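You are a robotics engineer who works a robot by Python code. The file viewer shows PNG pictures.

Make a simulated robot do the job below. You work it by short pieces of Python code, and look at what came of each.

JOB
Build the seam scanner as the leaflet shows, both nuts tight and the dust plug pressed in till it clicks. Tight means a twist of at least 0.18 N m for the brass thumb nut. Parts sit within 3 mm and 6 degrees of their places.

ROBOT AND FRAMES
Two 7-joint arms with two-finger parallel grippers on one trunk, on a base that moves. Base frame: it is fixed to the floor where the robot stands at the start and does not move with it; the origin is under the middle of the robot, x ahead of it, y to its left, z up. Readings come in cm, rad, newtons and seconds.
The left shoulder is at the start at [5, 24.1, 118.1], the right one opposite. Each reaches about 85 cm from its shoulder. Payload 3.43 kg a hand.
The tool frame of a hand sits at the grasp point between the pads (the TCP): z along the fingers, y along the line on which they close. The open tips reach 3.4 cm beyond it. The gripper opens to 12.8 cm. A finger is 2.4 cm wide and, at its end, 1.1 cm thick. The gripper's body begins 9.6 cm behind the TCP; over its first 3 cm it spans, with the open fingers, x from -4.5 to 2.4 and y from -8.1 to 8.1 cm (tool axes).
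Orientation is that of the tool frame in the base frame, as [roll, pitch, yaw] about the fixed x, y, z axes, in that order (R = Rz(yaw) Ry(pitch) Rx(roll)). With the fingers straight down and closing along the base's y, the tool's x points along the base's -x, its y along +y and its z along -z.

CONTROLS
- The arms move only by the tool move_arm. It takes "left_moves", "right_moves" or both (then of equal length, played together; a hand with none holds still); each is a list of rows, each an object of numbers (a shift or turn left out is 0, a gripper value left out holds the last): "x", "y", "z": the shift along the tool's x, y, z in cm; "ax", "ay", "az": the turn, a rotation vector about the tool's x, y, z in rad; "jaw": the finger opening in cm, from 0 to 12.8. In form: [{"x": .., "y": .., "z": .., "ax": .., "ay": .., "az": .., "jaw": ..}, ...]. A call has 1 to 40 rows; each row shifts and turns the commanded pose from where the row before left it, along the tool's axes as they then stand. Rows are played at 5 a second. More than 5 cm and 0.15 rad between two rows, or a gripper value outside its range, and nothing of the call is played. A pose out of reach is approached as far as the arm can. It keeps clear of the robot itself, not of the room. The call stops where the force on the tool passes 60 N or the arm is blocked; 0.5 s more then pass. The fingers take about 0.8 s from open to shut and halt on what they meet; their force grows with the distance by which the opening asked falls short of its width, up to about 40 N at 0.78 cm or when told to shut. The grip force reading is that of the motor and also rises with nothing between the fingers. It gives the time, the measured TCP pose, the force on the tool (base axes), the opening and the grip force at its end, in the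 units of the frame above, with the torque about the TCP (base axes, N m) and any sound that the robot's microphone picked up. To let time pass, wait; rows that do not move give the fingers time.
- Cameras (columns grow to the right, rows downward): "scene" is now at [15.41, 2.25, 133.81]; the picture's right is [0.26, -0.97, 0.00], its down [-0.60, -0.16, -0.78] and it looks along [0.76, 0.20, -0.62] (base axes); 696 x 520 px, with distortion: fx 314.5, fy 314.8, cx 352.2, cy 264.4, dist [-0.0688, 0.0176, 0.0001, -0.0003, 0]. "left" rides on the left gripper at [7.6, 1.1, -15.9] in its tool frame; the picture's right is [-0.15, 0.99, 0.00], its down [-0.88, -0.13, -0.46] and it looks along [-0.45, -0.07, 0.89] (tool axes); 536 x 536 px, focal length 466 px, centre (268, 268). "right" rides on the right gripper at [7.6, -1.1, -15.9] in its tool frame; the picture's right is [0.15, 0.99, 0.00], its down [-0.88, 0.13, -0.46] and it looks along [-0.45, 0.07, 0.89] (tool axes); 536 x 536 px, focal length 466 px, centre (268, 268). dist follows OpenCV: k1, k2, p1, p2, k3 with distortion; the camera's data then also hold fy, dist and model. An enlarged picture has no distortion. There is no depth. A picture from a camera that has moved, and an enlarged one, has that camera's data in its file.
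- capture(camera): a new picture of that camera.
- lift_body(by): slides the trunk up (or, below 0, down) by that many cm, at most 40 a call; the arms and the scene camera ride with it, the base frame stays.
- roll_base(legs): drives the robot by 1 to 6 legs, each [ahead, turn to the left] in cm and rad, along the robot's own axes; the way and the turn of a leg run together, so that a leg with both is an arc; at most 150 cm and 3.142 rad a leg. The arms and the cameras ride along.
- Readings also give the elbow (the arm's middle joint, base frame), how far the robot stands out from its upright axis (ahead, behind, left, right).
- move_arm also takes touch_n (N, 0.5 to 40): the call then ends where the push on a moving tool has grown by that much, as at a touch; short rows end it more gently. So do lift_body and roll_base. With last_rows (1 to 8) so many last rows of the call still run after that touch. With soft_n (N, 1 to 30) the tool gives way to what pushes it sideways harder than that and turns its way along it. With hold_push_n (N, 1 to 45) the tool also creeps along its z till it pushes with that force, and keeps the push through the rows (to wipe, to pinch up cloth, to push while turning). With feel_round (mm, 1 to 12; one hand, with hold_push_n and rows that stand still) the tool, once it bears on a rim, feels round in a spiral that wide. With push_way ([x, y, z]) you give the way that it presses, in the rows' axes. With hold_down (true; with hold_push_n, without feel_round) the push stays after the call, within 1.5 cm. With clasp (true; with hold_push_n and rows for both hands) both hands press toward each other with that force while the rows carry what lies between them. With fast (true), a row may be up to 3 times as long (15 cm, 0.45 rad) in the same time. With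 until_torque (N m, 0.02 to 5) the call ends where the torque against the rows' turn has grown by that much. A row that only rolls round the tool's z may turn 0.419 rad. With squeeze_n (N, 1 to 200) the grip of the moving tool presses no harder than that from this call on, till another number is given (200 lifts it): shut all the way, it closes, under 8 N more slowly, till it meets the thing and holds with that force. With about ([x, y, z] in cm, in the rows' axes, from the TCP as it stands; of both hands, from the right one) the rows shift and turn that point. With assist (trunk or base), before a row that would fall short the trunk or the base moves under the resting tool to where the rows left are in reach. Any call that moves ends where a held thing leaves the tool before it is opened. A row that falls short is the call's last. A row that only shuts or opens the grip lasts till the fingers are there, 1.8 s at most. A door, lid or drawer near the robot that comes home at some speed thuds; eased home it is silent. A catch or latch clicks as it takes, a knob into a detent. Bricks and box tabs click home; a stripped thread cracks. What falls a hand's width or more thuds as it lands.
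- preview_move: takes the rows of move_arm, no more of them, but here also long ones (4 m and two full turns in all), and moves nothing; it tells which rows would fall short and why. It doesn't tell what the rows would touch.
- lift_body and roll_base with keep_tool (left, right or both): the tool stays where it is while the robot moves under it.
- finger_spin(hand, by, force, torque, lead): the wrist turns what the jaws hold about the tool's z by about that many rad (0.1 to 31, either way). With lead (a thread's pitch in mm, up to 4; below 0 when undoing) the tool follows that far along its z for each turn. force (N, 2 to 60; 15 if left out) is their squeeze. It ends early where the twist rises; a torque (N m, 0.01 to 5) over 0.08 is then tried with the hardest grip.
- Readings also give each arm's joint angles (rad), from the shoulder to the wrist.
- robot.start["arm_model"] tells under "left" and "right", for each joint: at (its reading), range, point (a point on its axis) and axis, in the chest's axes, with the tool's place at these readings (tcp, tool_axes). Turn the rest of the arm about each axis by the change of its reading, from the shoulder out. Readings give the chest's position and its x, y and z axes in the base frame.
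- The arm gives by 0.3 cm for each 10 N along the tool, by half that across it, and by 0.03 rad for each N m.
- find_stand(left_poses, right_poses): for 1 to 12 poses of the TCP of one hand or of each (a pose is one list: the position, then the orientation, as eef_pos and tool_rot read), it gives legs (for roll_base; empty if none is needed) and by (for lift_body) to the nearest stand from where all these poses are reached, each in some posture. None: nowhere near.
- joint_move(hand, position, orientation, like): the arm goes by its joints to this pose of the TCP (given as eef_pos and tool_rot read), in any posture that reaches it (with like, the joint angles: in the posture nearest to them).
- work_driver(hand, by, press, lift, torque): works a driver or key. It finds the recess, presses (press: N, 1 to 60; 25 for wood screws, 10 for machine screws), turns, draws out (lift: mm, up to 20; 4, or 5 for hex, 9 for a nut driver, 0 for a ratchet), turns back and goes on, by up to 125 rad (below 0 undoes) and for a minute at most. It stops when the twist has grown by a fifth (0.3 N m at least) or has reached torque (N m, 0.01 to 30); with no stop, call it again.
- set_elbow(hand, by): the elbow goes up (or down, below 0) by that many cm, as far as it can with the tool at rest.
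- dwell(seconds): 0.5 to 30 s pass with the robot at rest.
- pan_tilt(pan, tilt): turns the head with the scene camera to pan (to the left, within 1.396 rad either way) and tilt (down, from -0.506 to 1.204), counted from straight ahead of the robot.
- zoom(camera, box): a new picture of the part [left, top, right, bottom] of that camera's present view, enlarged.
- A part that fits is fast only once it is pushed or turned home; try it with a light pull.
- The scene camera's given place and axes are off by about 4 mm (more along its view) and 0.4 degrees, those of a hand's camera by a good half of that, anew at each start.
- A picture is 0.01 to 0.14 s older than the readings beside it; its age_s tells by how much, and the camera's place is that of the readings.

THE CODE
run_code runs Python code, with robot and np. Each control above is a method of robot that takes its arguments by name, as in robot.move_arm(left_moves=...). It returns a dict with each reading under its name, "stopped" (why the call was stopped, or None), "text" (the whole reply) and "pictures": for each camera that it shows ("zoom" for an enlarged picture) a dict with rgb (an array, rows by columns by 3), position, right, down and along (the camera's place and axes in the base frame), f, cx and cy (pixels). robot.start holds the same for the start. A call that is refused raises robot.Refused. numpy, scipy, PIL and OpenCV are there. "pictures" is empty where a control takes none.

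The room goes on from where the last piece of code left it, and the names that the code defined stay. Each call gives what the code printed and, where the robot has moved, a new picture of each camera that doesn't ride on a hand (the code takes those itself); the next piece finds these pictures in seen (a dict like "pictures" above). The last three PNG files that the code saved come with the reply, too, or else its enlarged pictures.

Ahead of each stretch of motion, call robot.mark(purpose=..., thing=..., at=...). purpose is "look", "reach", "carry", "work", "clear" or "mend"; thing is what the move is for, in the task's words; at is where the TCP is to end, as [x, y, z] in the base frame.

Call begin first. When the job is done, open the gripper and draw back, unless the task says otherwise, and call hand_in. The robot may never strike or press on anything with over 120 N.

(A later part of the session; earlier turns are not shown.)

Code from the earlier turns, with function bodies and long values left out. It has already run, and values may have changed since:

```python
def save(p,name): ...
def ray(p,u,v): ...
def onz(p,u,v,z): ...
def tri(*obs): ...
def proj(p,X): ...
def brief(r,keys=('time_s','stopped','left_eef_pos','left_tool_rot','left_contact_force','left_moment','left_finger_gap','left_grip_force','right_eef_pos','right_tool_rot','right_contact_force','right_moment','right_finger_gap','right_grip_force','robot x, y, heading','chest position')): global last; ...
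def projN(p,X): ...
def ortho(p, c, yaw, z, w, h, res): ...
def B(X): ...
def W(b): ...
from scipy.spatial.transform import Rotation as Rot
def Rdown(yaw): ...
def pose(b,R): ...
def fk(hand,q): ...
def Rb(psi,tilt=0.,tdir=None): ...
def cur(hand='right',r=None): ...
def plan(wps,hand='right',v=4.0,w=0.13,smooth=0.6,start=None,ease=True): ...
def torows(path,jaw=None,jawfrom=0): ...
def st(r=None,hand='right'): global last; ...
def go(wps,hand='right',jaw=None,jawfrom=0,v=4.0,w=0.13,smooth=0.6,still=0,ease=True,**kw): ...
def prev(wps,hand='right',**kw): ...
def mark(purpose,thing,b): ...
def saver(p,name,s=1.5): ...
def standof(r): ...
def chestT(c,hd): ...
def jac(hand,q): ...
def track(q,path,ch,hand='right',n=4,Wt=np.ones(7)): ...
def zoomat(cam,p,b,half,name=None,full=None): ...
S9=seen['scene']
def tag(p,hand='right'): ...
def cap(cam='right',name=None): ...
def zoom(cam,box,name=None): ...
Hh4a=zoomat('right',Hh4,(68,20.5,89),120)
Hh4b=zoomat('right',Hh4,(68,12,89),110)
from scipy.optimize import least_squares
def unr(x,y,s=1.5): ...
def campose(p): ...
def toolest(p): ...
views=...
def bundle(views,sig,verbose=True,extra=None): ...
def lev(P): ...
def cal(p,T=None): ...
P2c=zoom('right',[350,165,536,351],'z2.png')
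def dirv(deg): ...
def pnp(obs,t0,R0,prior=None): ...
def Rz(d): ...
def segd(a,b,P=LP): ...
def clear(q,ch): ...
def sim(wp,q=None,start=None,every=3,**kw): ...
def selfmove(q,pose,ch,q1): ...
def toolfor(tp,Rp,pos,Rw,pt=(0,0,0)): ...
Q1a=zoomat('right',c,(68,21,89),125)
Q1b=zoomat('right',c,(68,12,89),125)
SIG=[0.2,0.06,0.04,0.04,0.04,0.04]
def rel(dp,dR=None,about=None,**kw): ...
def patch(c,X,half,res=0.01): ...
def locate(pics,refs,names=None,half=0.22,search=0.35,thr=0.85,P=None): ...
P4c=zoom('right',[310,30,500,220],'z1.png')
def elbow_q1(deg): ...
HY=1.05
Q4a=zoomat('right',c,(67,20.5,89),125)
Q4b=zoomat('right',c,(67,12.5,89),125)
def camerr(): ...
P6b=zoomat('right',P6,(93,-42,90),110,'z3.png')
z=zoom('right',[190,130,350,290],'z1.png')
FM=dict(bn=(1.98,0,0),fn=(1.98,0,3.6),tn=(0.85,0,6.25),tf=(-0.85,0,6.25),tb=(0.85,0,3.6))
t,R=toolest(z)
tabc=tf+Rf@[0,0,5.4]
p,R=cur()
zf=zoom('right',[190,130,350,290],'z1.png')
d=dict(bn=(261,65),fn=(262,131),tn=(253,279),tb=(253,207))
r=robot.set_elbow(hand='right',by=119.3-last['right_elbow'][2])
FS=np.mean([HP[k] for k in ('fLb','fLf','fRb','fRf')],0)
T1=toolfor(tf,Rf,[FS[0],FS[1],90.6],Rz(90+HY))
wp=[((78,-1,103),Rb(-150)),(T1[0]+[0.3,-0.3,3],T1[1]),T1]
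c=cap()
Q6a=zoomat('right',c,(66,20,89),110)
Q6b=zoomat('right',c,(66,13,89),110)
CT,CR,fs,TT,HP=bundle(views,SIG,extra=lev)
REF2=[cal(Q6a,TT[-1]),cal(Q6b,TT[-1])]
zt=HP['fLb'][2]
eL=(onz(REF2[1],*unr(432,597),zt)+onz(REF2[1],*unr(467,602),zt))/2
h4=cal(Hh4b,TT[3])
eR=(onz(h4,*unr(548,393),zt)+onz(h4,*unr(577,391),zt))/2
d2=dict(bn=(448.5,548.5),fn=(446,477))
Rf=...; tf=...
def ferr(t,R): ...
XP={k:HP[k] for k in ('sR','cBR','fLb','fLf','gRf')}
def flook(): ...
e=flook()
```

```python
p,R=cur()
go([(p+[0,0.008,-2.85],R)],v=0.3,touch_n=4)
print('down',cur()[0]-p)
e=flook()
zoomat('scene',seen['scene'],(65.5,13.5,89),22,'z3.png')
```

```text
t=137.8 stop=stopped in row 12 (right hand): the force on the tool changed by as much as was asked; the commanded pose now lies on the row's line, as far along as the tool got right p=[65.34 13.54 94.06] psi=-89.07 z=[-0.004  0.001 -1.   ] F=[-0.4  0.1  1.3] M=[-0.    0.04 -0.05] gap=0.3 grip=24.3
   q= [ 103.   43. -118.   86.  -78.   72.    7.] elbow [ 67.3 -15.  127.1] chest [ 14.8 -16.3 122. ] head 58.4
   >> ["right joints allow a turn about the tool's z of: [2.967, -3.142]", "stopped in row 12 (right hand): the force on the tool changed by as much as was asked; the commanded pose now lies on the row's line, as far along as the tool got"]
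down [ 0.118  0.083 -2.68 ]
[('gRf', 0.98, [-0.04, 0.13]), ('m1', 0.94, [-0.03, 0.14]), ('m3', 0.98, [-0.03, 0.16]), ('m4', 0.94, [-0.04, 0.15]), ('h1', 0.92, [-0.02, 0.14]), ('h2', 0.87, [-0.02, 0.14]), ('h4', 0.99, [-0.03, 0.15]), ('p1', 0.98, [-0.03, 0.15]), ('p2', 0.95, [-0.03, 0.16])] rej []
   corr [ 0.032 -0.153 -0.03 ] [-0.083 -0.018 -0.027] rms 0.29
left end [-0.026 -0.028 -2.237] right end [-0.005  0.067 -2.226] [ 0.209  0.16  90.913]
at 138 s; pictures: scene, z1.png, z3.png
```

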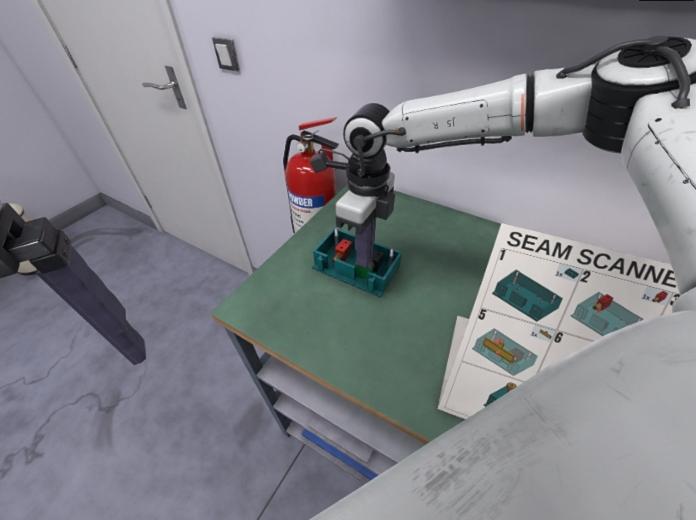

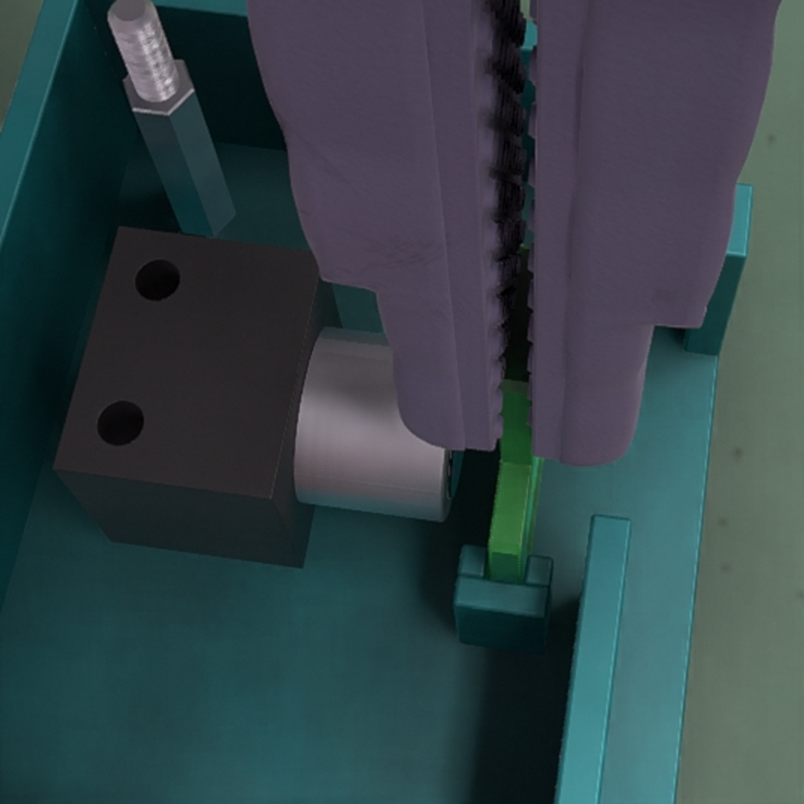

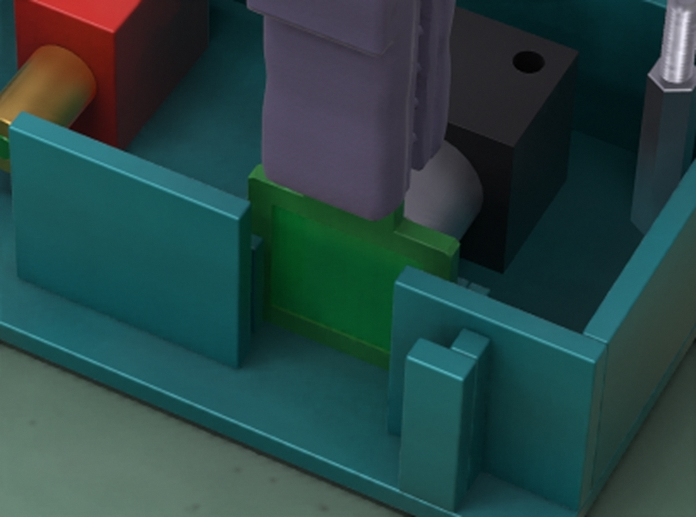

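```python
p,R=cur()
mark('clear','green filter',p+[0,0,5])
r=robot.move_arm(right_moves=[{'jaw':2.0}]);st(r)
wp=[(p+[0,0,5.5],R),((78,-1,102),Rb(-125,4,0)),((87,-22,102),Rb(-165,12,0))]
sim(wp)
mark('reach','yellow window',(92.5,-45.4,93.9))
go(wp,smooth=0.4,jaw=4.5,jawfrom=3)
P8=cap();P8a=zoomat('right',P8,(83,-23.4,88),175)
r=robot.set_elbow(hand='right',by=127-last['right_elbow'][2]);st(r)
RW=Rb(-180,18,0)
wp=[((91.5,-45.4,99),RW)]
sim(wp+[((92.5,-45.4,93.9),None)])
zoomat('scene',S9,(68,16,89),35,'z2.png')
```

```text
t=138.5 stop=None right p=[65.34 13.53 94.06] psi=-89.07 z=[-0.004  0.001 -1.   ] F=[-0.3  1.  -0.7] M=[ 0.02 -0.01  0.01] gap=2.01 grip=0.1
   q= [ 103.   43. -118.   86.  -78.   72.    7.] elbow [ 67.3 -15.  127.1] chest [ 14.9 -16.3 122. ] head 58.4
   >> ['left_mean force: [-0.04, -0.33, -0.18]', 'right_mean force: [-0.06, 0.1, 0.04]', "right joints allow a turn about the tool's z of: [2.967, -3.142]"]
rows 14 clear [2.6 1.1 2.9 8.9] wall 94.0 elbow z 118.1 128.9 err 0.0 qend [ 130.  103. -116.   95. -107.   96.   35.]
t=142.0 stop=None right p=[ 87.14 -22.16 102.03] psi=-164.53 z=[ 0.21  -0.001 -0.978] F=[-0.3  0.6 -0.2] M=[-0.01  0.01  0.  ] gap=4.49 grip=0.1
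   q= [ 130.  102. -116.   94. -107.   96.   34.] elbow [ 62.  -43.3 118.6] chest [ 14.8 -16.3 122.1] head 58.4
   >> ["right joints allow a turn about the tool's z of: [2.443, -3.491]"]
t=144.4 stop=None right p=[ 87.13 -22.11 102.02] psi=-164.30 z=[ 0.211 -0.    -0.977] F=[ 0.2 -0.6  0.3] M=[-0.01 -0.01 -0.02] gap=4.49 grip=0.2
   q= [ 56. 103. -59.  94. -92.  80.  37.] elbow [ 61.9 -44.1 126.1] chest [ 14.9 -16.3 122.1] head 58.4
rows 10 clear [10.   8.5  5.8 13. ] wall 97.5 elbow z 126.1 128.9 err 0.0 qend [ 67. 115. -95.  71. -76.  51.  13.]
at 144 s; pictures: scene, z2.png
```

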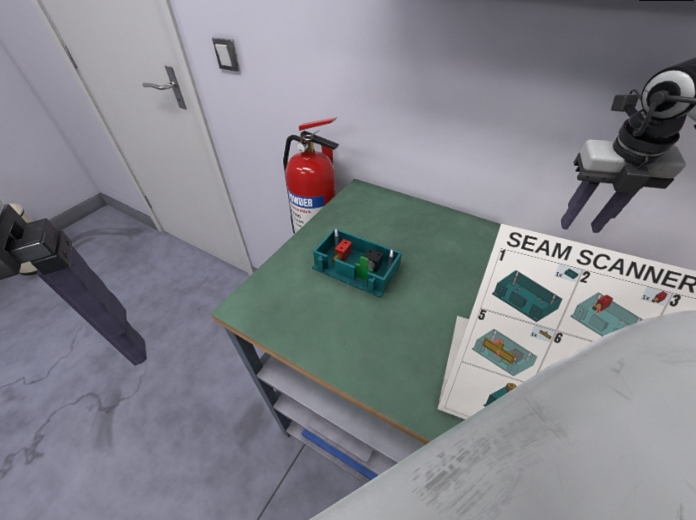

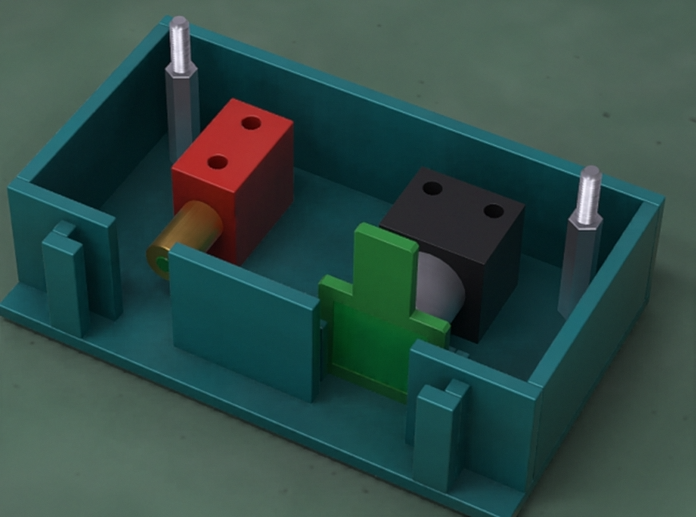

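```python
go([((88.5,-45.4,99),RW)])
P9=cap('right','z1.png');P9a=zoomat('right',P9,(93.3,-42.2,90),85,'z2.png');P9b=zoomat('right',P9,(92.3,-51,90),110,'z3.png')
```

```text
t=146.5 stop=None right p=[ 88.24 -45.41  98.91] psi=179.71 z=[ 0.31   0.005 -0.951] F=[-0.   0.4 -0.4] M=[-0.04  0.01 -0.02] gap=4.49 grip=0.1
   q= [ 64. 125. -87.  84. -78.  56.  17.] elbow [ 52.5 -51.2 129.6] chest [ 14.8 -16.2 122.3] head 58.4
   >> ["right joints allow a turn about the tool's z of: [2.793, -3.316]"]
at 146 s; pictures: scene, z1.png, z2.png, z3.png
```

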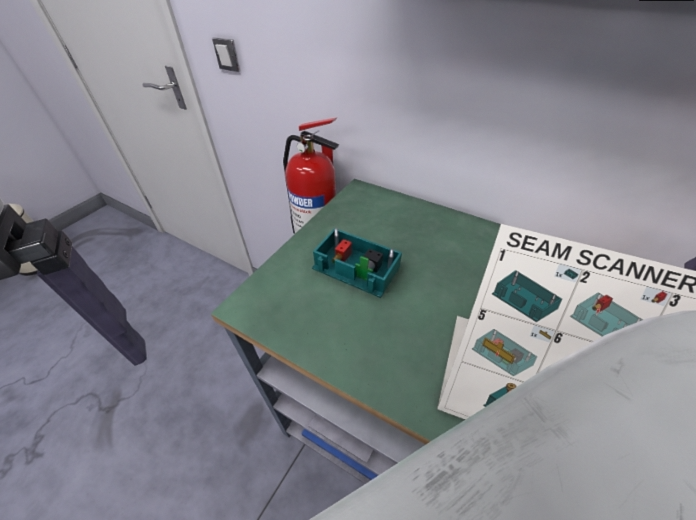

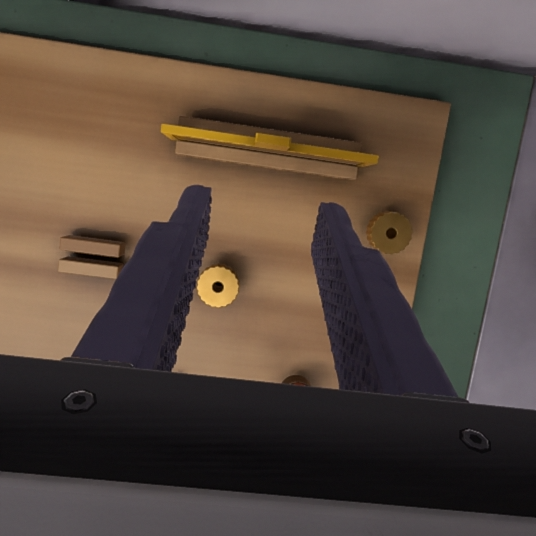

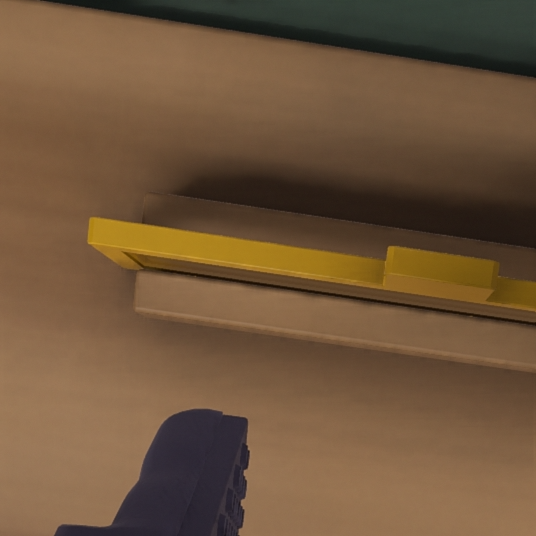

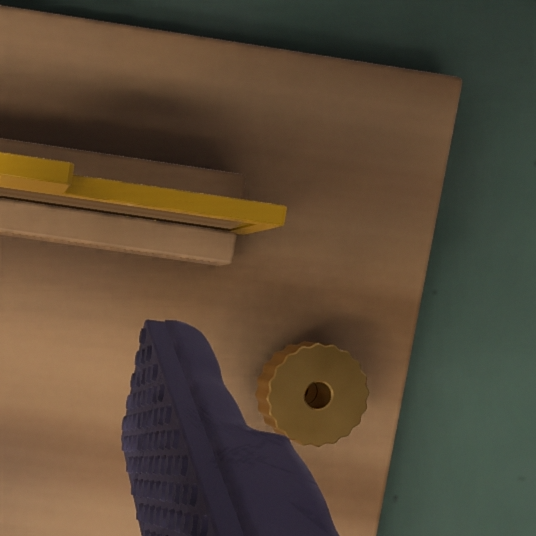

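```python
P9c=zoom('right',[170,240,270,340],'z1.png')
a,b,c2,c6=cal(P9a),cal(P9b),cal(P2c),cal(P6b)
print('top left back',tri((a,90,216),(c2,204,58),(c6,210,197)))
print('top left front',tri((a,87,242),(c2,194,80),(c6,234,201)))
print('bottom left front',tri((a,125,268),(c2,138,58),(c6,284,186)))
print('tab base left front',tri((a,383,289),(c2,409,190)))
print('tab top left back',tri((a,388,245),(c2,470,191)))
print('tab top left front',tri((a,384,274),(c2,458,213)))
for z in (90.1,90.3): print(z,onz(a,88.5,229,z),onz(b,286.5,216,z))
for z in (91.9,92.2): print(z,onz(a,386,259,z),onz(a,497,276,z))
print('nut1',tri((cal(P4c),118.5,132),(c2,123,474),(cal(P9),218,287)))
print('nut2',onz(b,318.5,395,88.8), 'edge',onz(cal(P9),400,55,85.5))
```

```text
top left back (array([ 93.494, -39.533,  90.183]), [0.075, 0.026, 0.072])
top left front (array([ 93.035, -39.544,  90.263]), [0.056, 0.02, 0.055])
bottom left front (array([ 93.021, -39.554,  86.567]), [0.097, 0.02, 0.085])
tab base left front (array([ 92.974, -44.651,  90.307]), [0.081, 0.081])
tab top left back (array([ 93.444, -44.632,  92.198]), [0.043, 0.043])
tab top left front (array([ 92.985, -44.626,  92.271]), [0.044, 0.044])
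90.1 [ 93.213 -39.53   90.1  ] [ 93.159 -51.563  90.1  ]
90.3 [ 93.192 -39.568  90.3  ] [ 93.138 -51.51   90.3  ]
91.9 [ 93.216 -44.624  91.9  ] [ 93.199 -46.438  91.9  ]
92.2 [ 93.182 -44.623  92.2  ] [ 93.165 -46.415  92.2  ]
nut1 (array([ 84.602, -43.49 ,  88.472]), [0.063, 0.006, 0.065])
nut2 [ 89.164 -53.436  88.8  ] edge [100.182 -53.046  85.5  ]
at 146 s; pictures: z1.png
```

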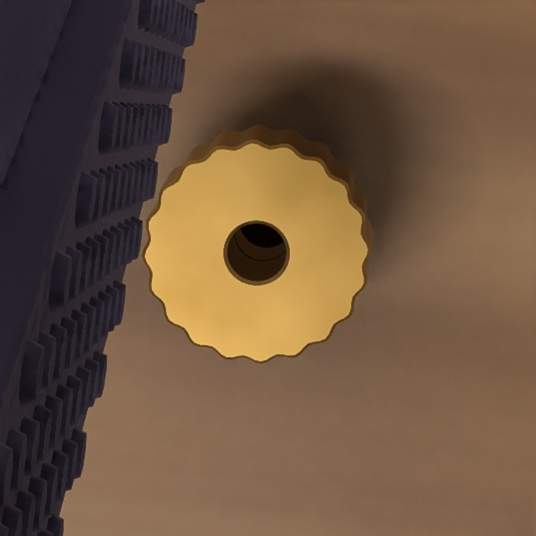

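```python
RW=Rb(-180.26,18,-0.26)
G=np.array([93.42,-45.52,90.75])-3.4*RW[:,2];print(G)
t,R=toolest(P9a);p,_=cur();off=p-t
go([(G+off+[-0.4,0,2.8],RW),(G+off,RW)],jaw=3.4,v=1.6)
W1=zoom('right',[105,130,285,310],'z1.png');W2=zoom('right',[255,130,435,310],'z2.png')
```

```text
[ 92.369 -45.515  93.984]
t=148.4 stop=None right p=[ 92.4  -45.57  93.8 ] psi=-179.89 z=[ 0.306 -0.002 -0.952] F=[ 0.5 -0.1 -0.4] M=[ 0.02  0.   -0.01] gap=3.39 grip=0.1
   q= [ 65. 115. -94.  71. -75.  51.  13.] elbow [ 57.  -48.8 126.6] chest [ 14.9 -16.1 122.3] head 58.4
   >> ["right joints allow a turn about the tool's z of: [4.014, -3.142]"]
at 148 s; pictures: scene, z1.png, z2.png
```

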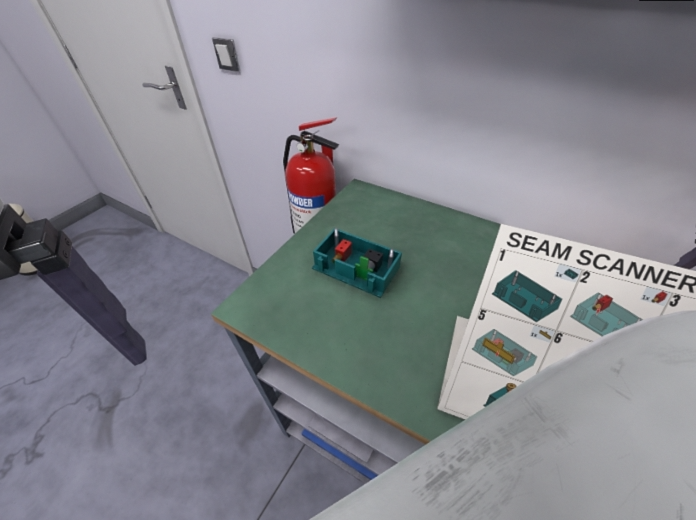

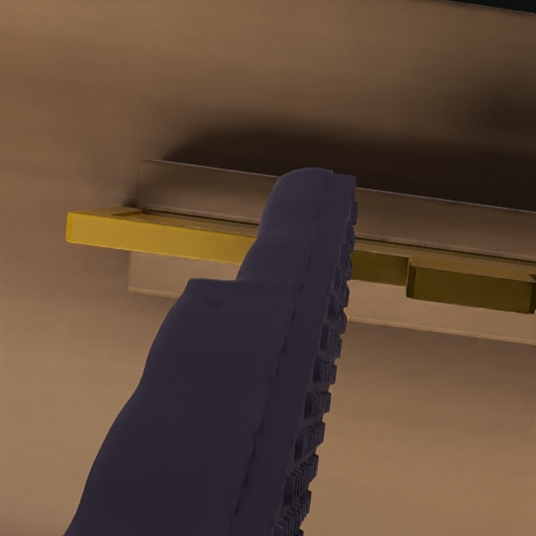

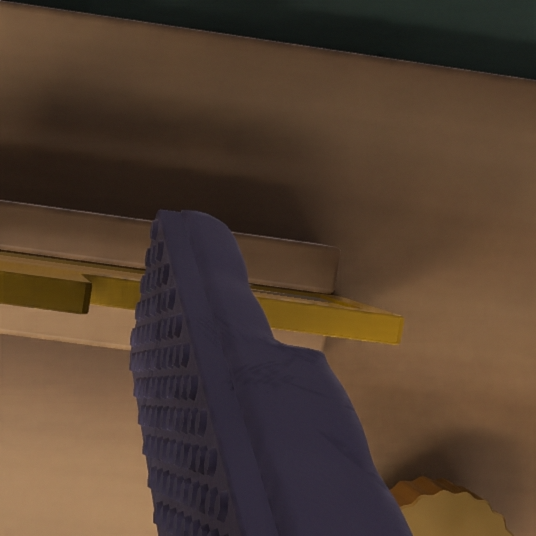

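```python
WM=dict(tLw=(.23,5.98,3.6),tLr=(-.23,5.98,3.6),tRw=(.23,-5.98,3.6),tRr=(-.23,-5.98,3.6),bLw=(.23,5.98,0),bRw=(.23,-5.98,0),bLr=(-.23,5.98,0),bRr=(-.23,-5.98,0),aLr=(-.23,.9,5.6),aRr=(-.23,-.9,5.6))
d1=dict(tLw=(67,212),tLr=(65,241),bLw=(122,207),aLr=(405,297));d2=dict(tRw=(404,315),tRr=(400,346),bRw=(349,297),aRr=(83,314))
t,R=toolest(W1)
tw,Rw=pnp([(W1,WM[k],d1[k]) for k in d1]+[(W2,WM[k],d2[k]) for k in d2],R.T@(np.array([93.18,-45.53,86.67])-t),R.T@Rz(-0.26),prior=(0.1,0.005))
print(tw,Rw,t+R@tw,Rot.from_matrix(R@Rw).as_euler('xyz',degrees=True))
tabc=tw+Rw@[0,0,4.8];print(tabc)
assert abs(tabc[1])<0.3
yawfix=float(np.arcsin(Rw[1,0]))
ax=Rw[:,2]*-yawfix
r=robot.move_arm(right_moves=[{'y':float(tabc[1]),'ax':float(ax[0]),'az':float(ax[2])},{'jaw':0.0},{}],squeeze_n=14);st(r)
assert 1.4<r['right_finger_gap']<2.0
mark('carry','yellow window',(64.3,16.6,93.2))
rel([0,0,4.5],v=1.5)
W3=zoom('right',[105,130,285,310],'z1.png');W4=zoom('right',[255,130,435,310],'z2.png')
```

```text
pnp px [1.7 0.9 0.9 3.1 2.2 1.2 3.5 2.1]
[-1.484  0.047  7.153] [[ 0.951 -0.003  0.309]
 [-0.    -1.    -0.011]
 [ 0.309  0.01  -0.951]] [ 93.209 -45.634  86.582] [-0.825  0.208 -0.021]
[-0.    -0.004  2.589]
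t=150.5 stop=None right p=[ 92.4  -45.56  93.79] psi=-179.89 z=[ 0.306 -0.002 -0.952] F=[0.3 0.7 0.2] M=[ 0.06  0.02 -0.02] gap=1.75 grip=12.0
   q= [ 65. 115. -94.  71. -75.  51.  13.] elbow [ 57.  -48.8 126.6] chest [ 14.9 -16.1 122.3] head 58.4
   >> ['left_mean force: [0.35, -0.45, -0.15]', 'right_mean force: [-0.32, 0.33, 0.08]', "right joints allow a turn about the tool's z of: [4.014, -3.142]"]
t=152.0 stop=None right p=[ 92.39 -45.6   98.47] psi=-179.89 z=[ 0.306 -0.002 -0.952] F=[ 0.1 -0.4 -0.3] M=[0.01 0.02 0.  ] gap=1.75 grip=11.8
   q= [ 64. 117. -86.  72. -77.  58.  13.] elbow [ 56.2 -49.  127.7] chest [ 14.8 -16.1 122.1] head 58.4
   >> ["right joints allow a turn about the tool's z of: [2.793, -3.142]"]
at 152 s; pictures: scene, z1.png, z2.png
```

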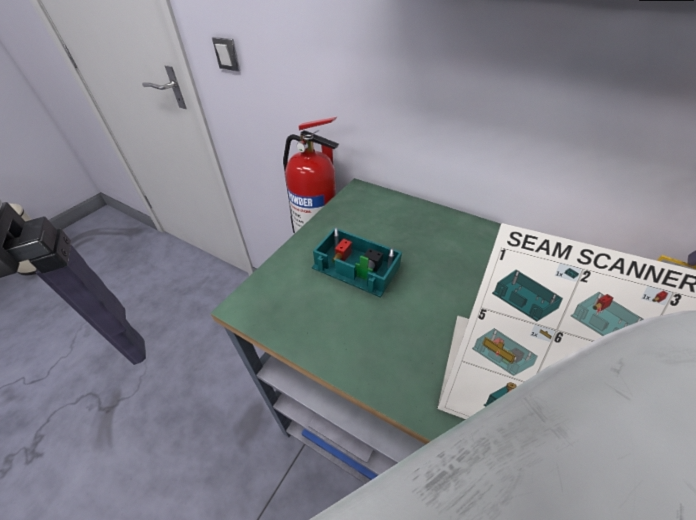

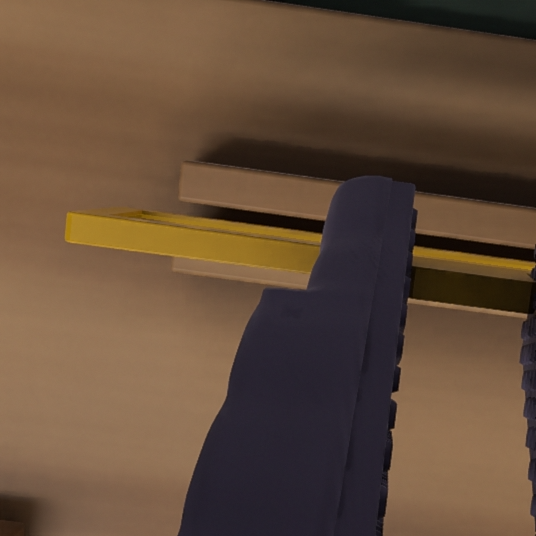

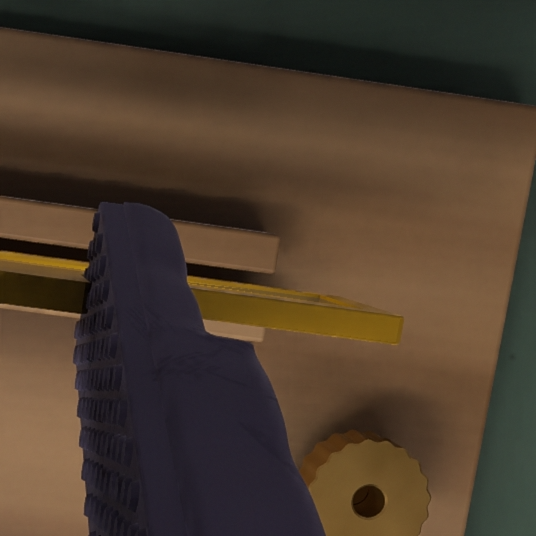

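```python
d1=dict(tLw=(67,212),tLr=(65,241),bLw=(124,208));d2=dict(tRw=(403.5,315),tRr=(399,345),bRw=(331,295))
tw,Rw=pnp([(W3,WM[k],d1[k]) for k in d1]+[(W4,WM[k],d2[k]) for k in d2],R.T@(np.array([93.18,-45.53,86.67])-t),R.T@Rz(-0.26),prior=(0.1,0.005));print(tw,Rw)
wp=[((87,-22,102),Rb(-155,18,25))]
sim(wp);go(wp)
r=robot.set_elbow(hand='right',by=119.3-last['right_elbow'][2]);st(r)
zg=HP['gLb'][2]
q4a,q4b,q1a,q1b=cal(Q4a,TT[6]),cal(Q4b,TT[6]),cal(Q1a,TT[5]),cal(Q1b,TT[5])
print('left stop',onz(q4a,*unr(196,607),zg),onz(q4a,*unr(185,641),zg),onz(q1a,*unr(268,676),zg),onz(q1a,*unr(262,708),zg),onz(cal(Hh4a,TT[3]),*unr(740,701),zg))
print('right stop',onz(q4b,*unr(527,654),zg),onz(q4b,*unr(523,690),zg),onz(q1b,*unr(589,706),zg),onz(q1b,*unr(588,741),zg),onz(h4,*unr(667,309),zg))
print([HP[k] for k in ('wLf','gLb','wRf','gRb','cFL','cFR')])
```

```text
pnp px [2.3 2.  6.1 2.1 2.9 7.4]
[-1.543 -0.013  7.285] [[ 0.951  0.003  0.31 ]
 [ 0.    -1.     0.008]
 [ 0.31  -0.008 -0.951]]
rows 9 clear [12.3 10.8  8.5 12.2] wall 97.5 elbow z 127.4 128.7 err 0.0 qend [ 59. 110. -66.  99. -89.  67.  26.]
t=154.1 stop=None right p=[ 87.17 -21.77 101.83] psi=-155.48 z=[ 0.279  0.121 -0.953] F=[-0.7  1.  -0.3] M=[-0.    0.02  0.03] gap=1.75 grip=11.4
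   q= [ 59. 109. -66.  99. -90.  67.  28.] elbow [ 59.9 -46.3 127.9] chest [ 14.8 -16.2 122.6] head 58.4
   >> ["right joints allow a turn about the tool's z of: [2.443, -3.491]"]
t=156.1 stop=None right p=[ 87.18 -21.77 101.83] psi=-155.48 z=[ 0.28   0.124 -0.952] F=[ 0.  -0.5 -0.6] M=[-0.01  0.04  0.02] gap=1.75 grip=11.3
   q= [ 116.  107. -105.   99. -104.   84.   25.] elbow [ 60.2 -46.2 119. ] chest [ 14.8 -16.2 122.8] head 58.4
left stop [63.624 22.677 89.519] [63.14  22.665 89.519] [63.632 22.648 89.519] [63.15  22.657 89.519] [63.386 22.673 89.519]
right stop [63.796 10.519 89.519] [63.321 10.521 89.519] [63.838 10.532 89.519] [63.342 10.536 89.519] [63.551 10.534 89.519]
[array([63.723, 21.631, 89.894]), array([63.101, 22.13 , 89.519]), array([63.865, 11.883, 89.889]), array([63.245, 11.087, 89.516]), array([63.654, 25.091, 89.895]), array([63.928,  8.123, 89.899])]
at 156 s; pictures: scene
```

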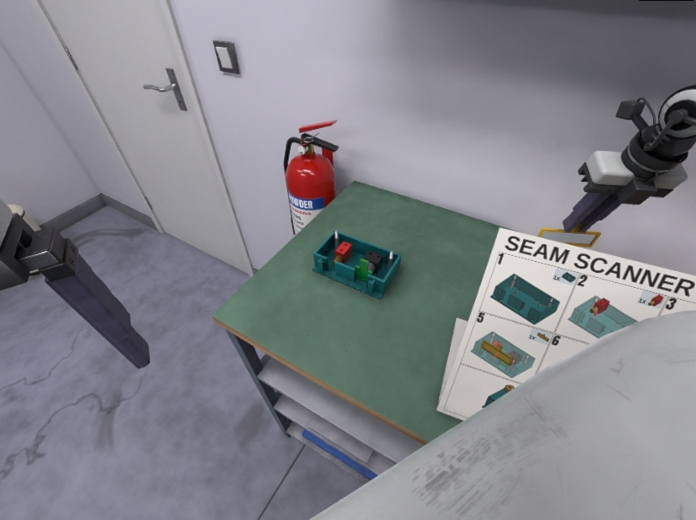

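```python
gL,gR=np.array([63.405,22.665,zg]),np.array([63.565,10.53,zg]);gm=(gL+gR)/2
T1=toolfor(tw,Rw,[gm[0],gm[1],91.3],Rz(180.8));print(T1)
wp=[((79,-1,103),Rb(-85,18,95)),(T1[0]+[0.5,-0.3,3.5],T1[1]),T1]
sim(wp+[(T1[0]-[0,0,5.2],None)],w=0.14)
go(wp,w=0.14)
c=cap();Q7a=zoomat('right',c,(64,21.5,91),80);Q7b=zoomat('right',c,(64,11.5,91),80)
saver(Q7a,'z1.png');saver(Q7b,'z2.png');Zs7=zoomat('scene',seen['scene'],(64.5,16.6,91),36,'z3.png')
```

```text
(array([64.279, 16.56 , 98.704]), array([[-0.951, -0.014, -0.31 ],
       [-0.016,  1.   ,  0.003],
       [ 0.31 ,  0.008, -0.951]]))
rows 24 clear [4.6 3.1 4.1 7. ] wall 92.3 elbow z 119.0 126.9 err 0.0 qend [  92.   39. -107.   65.  -63.   78. -101.]
t=161.1 stop=None right p=[63.84 16.38 98.84] psi=1.35 z=[-0.308  0.001 -0.951] F=[ 0.5 -0.9 -0.8] M=[ 0.02  0.02 -0.03] gap=1.75 grip=11.6
   q= [  97.   39. -105.   68.  -63.   84.  -99.] elbow [ 66.4 -13.2 125.4] chest [ 14.7 -16.2 122.7] head 58.4
   >> ["right joints allow a turn about the tool's z of: [4.887, -1.222]"]
at 161 s; pictures: scene, z1.png, z2.png, z3.png
```

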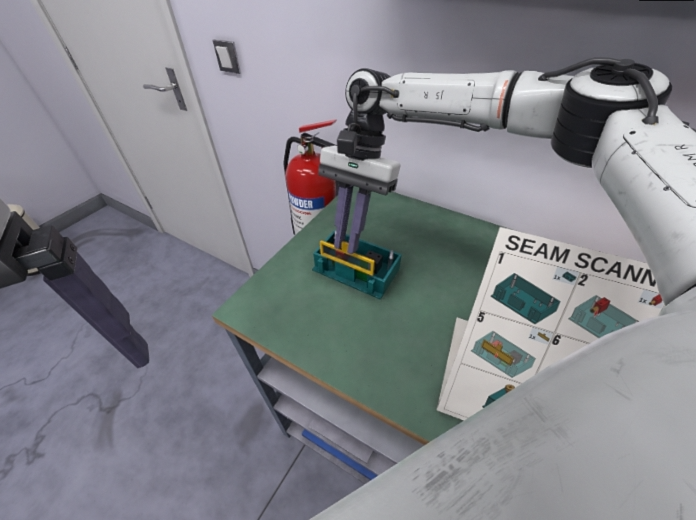

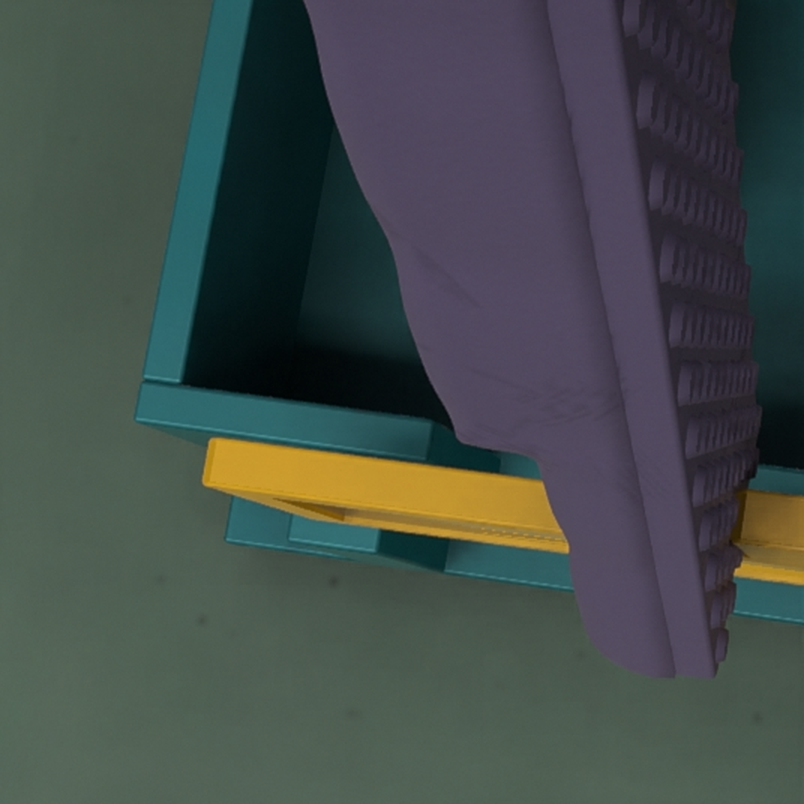

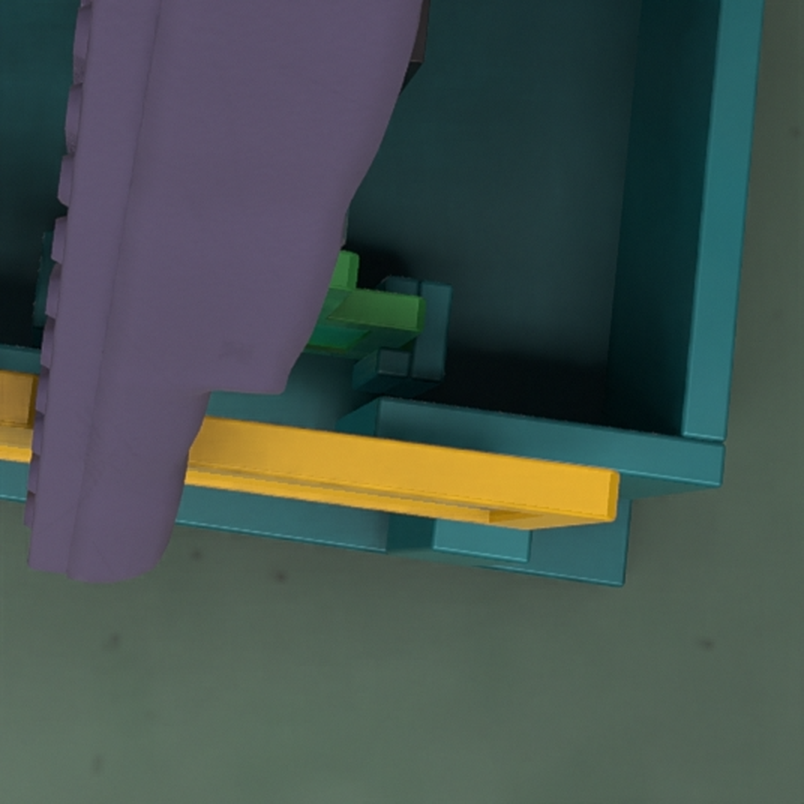

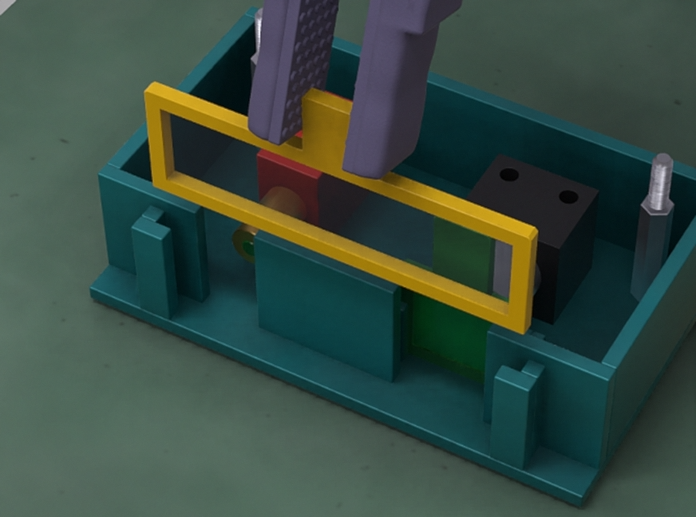

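```python
def scal(p,x=np.zeros(6)):
    c,Rc=campose(p);Rc=Rot.from_rotvec(x[3:]).as_matrix()@Rc;q=dict(p);q.update(position=c+x[:3],right=Rc[:,0],down=Rc[:,1],along=Rc[:,2]);return q
def jointfit(hand_obs,scene_obs,M,tp,Rp,pprior=(0.15,0.01),sprior=0.02,P=None):
    P=P or HP
    T=toolest(hand_obs[0][0])
    def un(x):
        return (T[0]+x[:3],Rot.from_rotvec(x[3:6]).as_matrix()@T[1]),(tp+x[6:9],Rot.from_rotvec(x[9:12]).as_matrix()@Rp),1+x[18:21]
    def res(x,det=False):
        (t,R),(tp_,Rp_),s=un(x);o=[];D=[]
        X=lambda n:(t+R@(tp_+Rp_@(s*np.array(M[n]))) if n in M else P[n])
        for p,d in hand_obs:
            c=cal(p,(t,R))
            for n,uv in d.items(): e=proj(c,X(n))-unr(*uv);o.append(e/1.2);D.append(('h',n,e))
        for p,d in scene_obs:
            c=scal(p,x[12:18])
            for n,uv in d.items(): e=proj(c,X(n))-np.array(uv)-.5;o.append(e/0.9);D.append(('s',n,e))
        o+=[x[:3]/0.05,x[3:6]/0.001,x[6:9]/pprior[0],x[9:12]/pprior[1],x[12:15]/0.5,x[15:18]/0.008,x[18:21]/sprior]
        return D if det else np.concatenate(o)
    s=least_squares(res,np.zeros(21),loss='soft_l1',f_scale=1.5,x_scale='jac')
    print([(a,n,e.round(1).tolist()) for a,n,e in res(s.x,True) if e@e>2.5],'scale',1+s.x[18:21],'scene',s.x[12:15],s.x[15:18]*1000)
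    return un(s.x)
(t,R),(tw,Rw),sw=jointfit(
 [(Q7a,dict(cFL=(134,420),gLf=(376,553),tRr=(211,437),tRw=(202,485),bRw=(310,520))),(Q7b,dict(cFR=(722,486),gRf=(433,549),fRf=(379,348),tLr=(617,471),tLw=(615,520),bLw=(525,530)))],
 [(Zs7,dict(cFL=(98,174),cFR=(611,380),sR=(663,159),gLf=(162,238),gLb=(170,229),gRf=(494,374),gRb=(502,364),tRw=(144,91),bRw=(153,184),tLw=(531,239),bLw=(524,334),tLr=(539,228),tRr=(153,81)))],WM,tw,Rw,sprior=np.array([0.05,0.004,0.02]))
print(tw,Rw)
def werr(t,R):
    L=5.98*sw[1]
    a,b=t+R@(tw+Rw@[0,-L,0])-gL,t+R@(tw+Rw@[0,L,0])-gR
    print('left end',a,'right end',b,Rot.from_matrix(R@Rw).as_euler('xyz',degrees=True));return (a+b)/2
e=werr(t,R);T7=(t,R)
```

```text
[('s', 'cFR', [-1.6, -0.9]), ('s', 'gRf', [1.3, 1.5])] scale [0.979 1.001 1.022] scene [-0.57  -0.172 -0.191] [-3.674 -0.752  4.768]
[-1.533  0.008  7.278] [[ 0.952  0.001  0.307]
 [ 0.    -1.     0.003]
 [ 0.307 -0.002 -0.952]]
left end [-0.386 -0.266  1.929] right end [-0.299 -0.098  1.857] [  -0.346   -0.036 -178.819]
at 161 s; pictures: none, as the robot has not moved
```

```python
REF3=[cal(Q7a,T7),cal(Q7b,T7)]
XW={}
for n,(i,uv,z_) in dict(cFL=(0,(134,420),89.9),iL=(0,(183,384),89.9),bL=(0,(225,543),85.93),cFR=(1,(722,486),89.9),iR=(1,(683,438),89.9),bR=(1,(624,584),85.93),wRb=(1,(381,397),89.9),gRo=(1,(528,561),89.52),gLo=(0,(288,543),89.52),fo=(1,(451,284),88.2)).items(): XW[n]=onz(REF3[i],*unr(*uv),z_)
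dR=Rz(-0.41)@Rot.from_euler('x',-0.3,degrees=True).as_matrix()
rel([-e[0],-e[1],-e[2]+0.7],dR,about=R@tw,v=0.6)
def wlook():
    global Q8a,Q8b,Zs8
    c=cap();Q8a=zoomat('right',c,(64,22,90.5),80);Q8b=zoomat('right',c,(64,11,90.5),80)
    e=werr(*locate([Q8a,Q8b],REF3,P=XW,half=0.18));saver(Q8a,'z1.png');saver(Q8b,'z2.png');Zs8=zoomat('scene',seen['scene'],(64.5,16.6,90),36,'z3.png');return e
e=wlook()
```

```text
t=162.3 stop=None right p=[64.31 16.62 97.73] psi=0.78 z=[-0.307  0.007 -0.952] F=[ 0.5  0.4 -0.5] M=[ 0.   -0.02  0.02] gap=1.75 grip=11.8
   q= [  96.   39. -105.   66.  -63.   83.  -99.] elbow [ 66.5 -12.7 124.7] chest [ 14.7 -16.2 122.7] head 58.4
   >> ["right joints allow a turn about the tool's z of: [4.887, -1.222]"]
[('cFL', 0.96, [0.07, 0.06]), ('iL', 0.99, [0.07, 0.07]), ('bL', 0.93, [0.07, 0.06]), ('cFR', 0.95, [0.06, 0.03]), ('iR', 0.99, [0.06, 0.03]), ('bR', 0.93, [0.06, 0.04]), ('wRb', 0.97, [0.07, 0.04]), ('fo', 0.98, [0.06, 0.04])] rej []
   corr [-0.061 -0.043 -0.041] [-0.21   0.133  0.364] rms 0.24
left end [-0.018  0.017  0.798] right end [-0.057  0.184  0.708] [  -0.43     0.015 -179.423]
at 162 s; pictures: scene, z1.png, z2.png, z3.png
```

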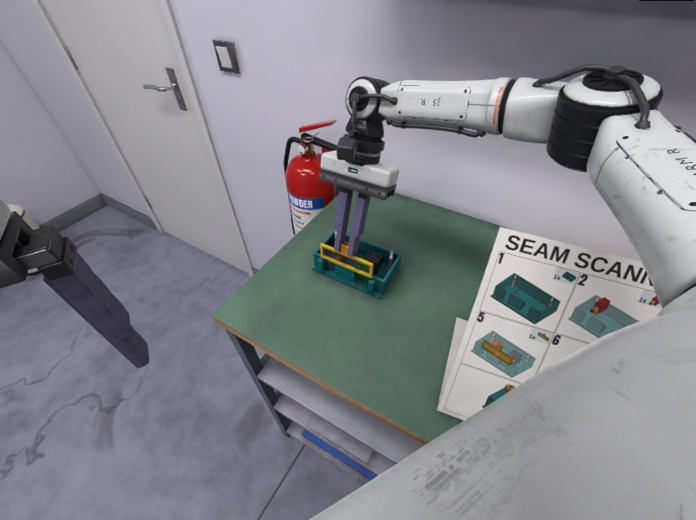

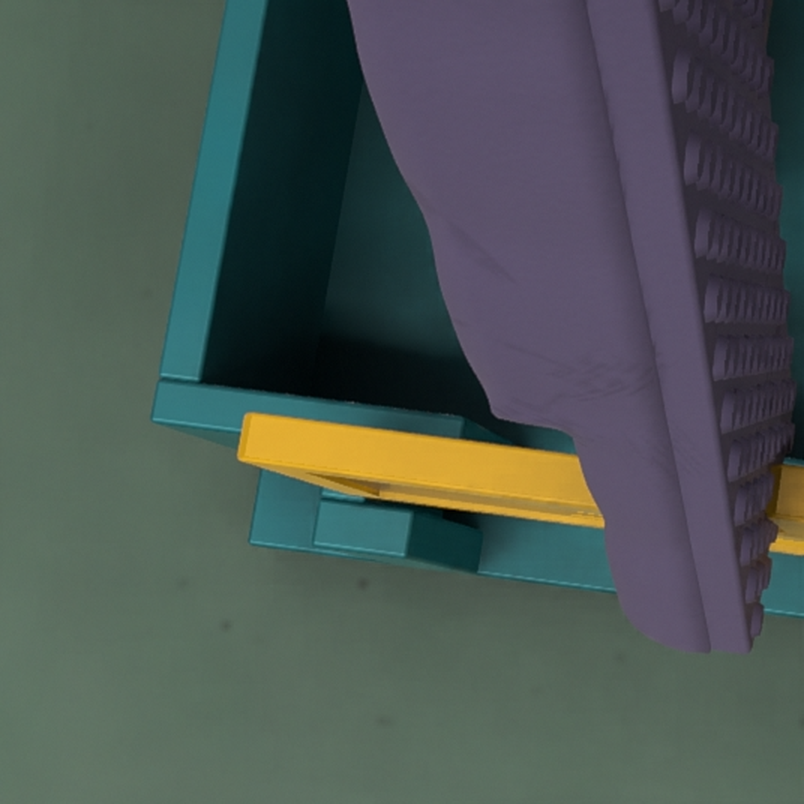

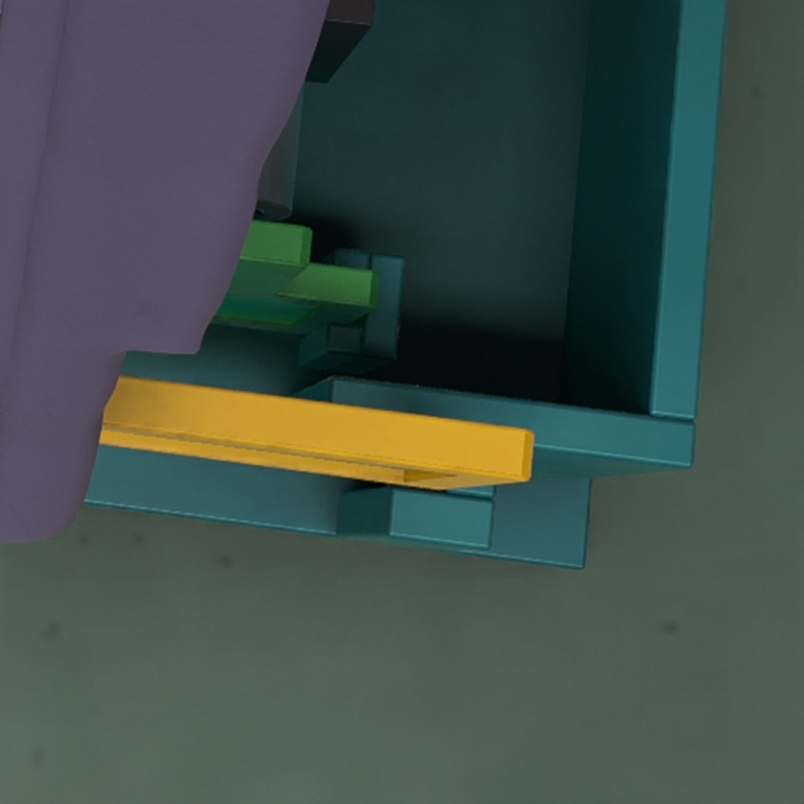

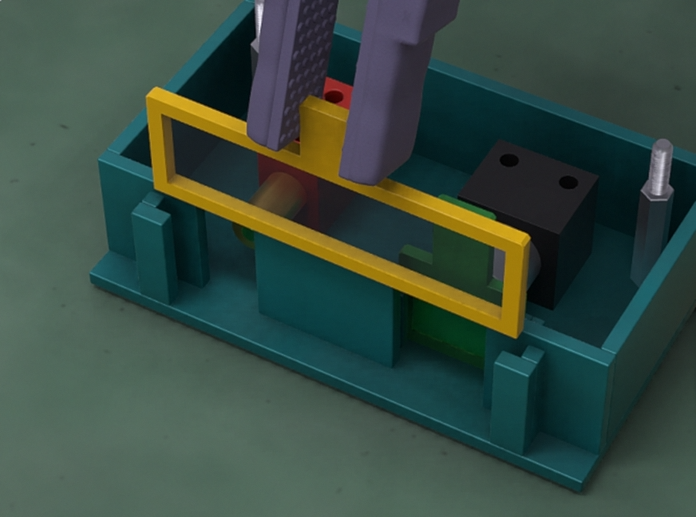

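```python
rel([0.015,-0.10,-0.53],v=0.3)
e=wlook()
if abs(e[0])<0.08 and abs(e[1])<0.1:
    p,R=cur()
    go([(p+[-e[0],-e[1],-0.05],R),(p+[-e[0],-e[1],-e[2]-3.35],R)],v=0.3,smooth=0.1,touch_n=3)
    print('down',cur()[0]-p)
    e=wlook()
```

```text
t=163.3 stop=None right p=[64.25 16.54 97.16] psi=0.89 z=[-0.309  0.006 -0.951] F=[-1.4 -0.9 -0.6] M=[0.02 0.07 0.07] gap=1.75 grip=11.7
   q= [  95.   39. -105.   66.  -63.   82. -100.] elbow [ 66.5 -13.1 124.4] chest [ 14.7 -16.2 122.7] head 58.4
   >> ["right joints allow a turn about the tool's z of: [4.887, -1.222]"]
[('cFL', 0.94, [0.0, 0.02]), ('iL', 1.0, [0.0, 0.01]), ('bL', 0.9, [0.0, 0.01]), ('cFR', 0.96, [-0.01, -0.01]), ('iR', 1.0, [-0.01, -0.01]), ('bR', 0.94, [-0.01, -0.01]), ('wRb', 0.97, [-0.01, 0.0]), ('fo', 0.98, [-0.01, 0.0])] rej []
   corr [ 0.008 -0.001 -0.029] [ 0.029 -0.009  0.418] rms 0.2
left end [ 0.046 -0.052  0.281] right end [0.02  0.115 0.196] [  -0.408   -0.077 -179.356]
t=166.8 stop=None right p=[64.41 16.6  93.45] psi=0.84 z=[-0.308  0.007 -0.951] F=[ 0.4 -0.1 -0.3] M=[-0.02  0.01 -0.02] gap=1.75 grip=11.9
   q= [  91.   38. -106.   65.  -65.   79. -101.] elbow [ 66.4 -12.2 122.6] chest [ 14.7 -16.2 122.7] head 58.4
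   >> ["right joints allow a turn about the tool's z of: [4.887, -1.222]"]
down [ 0.161  0.055 -3.71 ]
[('cFL', 0.93, [0.09, 0.06]), ('iL', 0.99, [0.09, 0.06]), ('bL', 0.92, [0.09, 0.06]), ('iR', 1.0, [0.07, 0.02]), ('bR', 0.92, [0.07, 0.03]), ('wRb', 0.97, [0.08, 0.03]), ('fo', 0.98, [0.07, 0.03])] rej []
   corr [-0.076 -0.037 -0.043] [-0.237  0.068  0.882] rms 0.25
left end [ 0.054 -0.034 -3.417] right end [ 0.021  0.132 -3.503] [  -0.41     0.008 -179.395]
at 167 s; pictures: scene, z1.png, z2.png, z3.png
```

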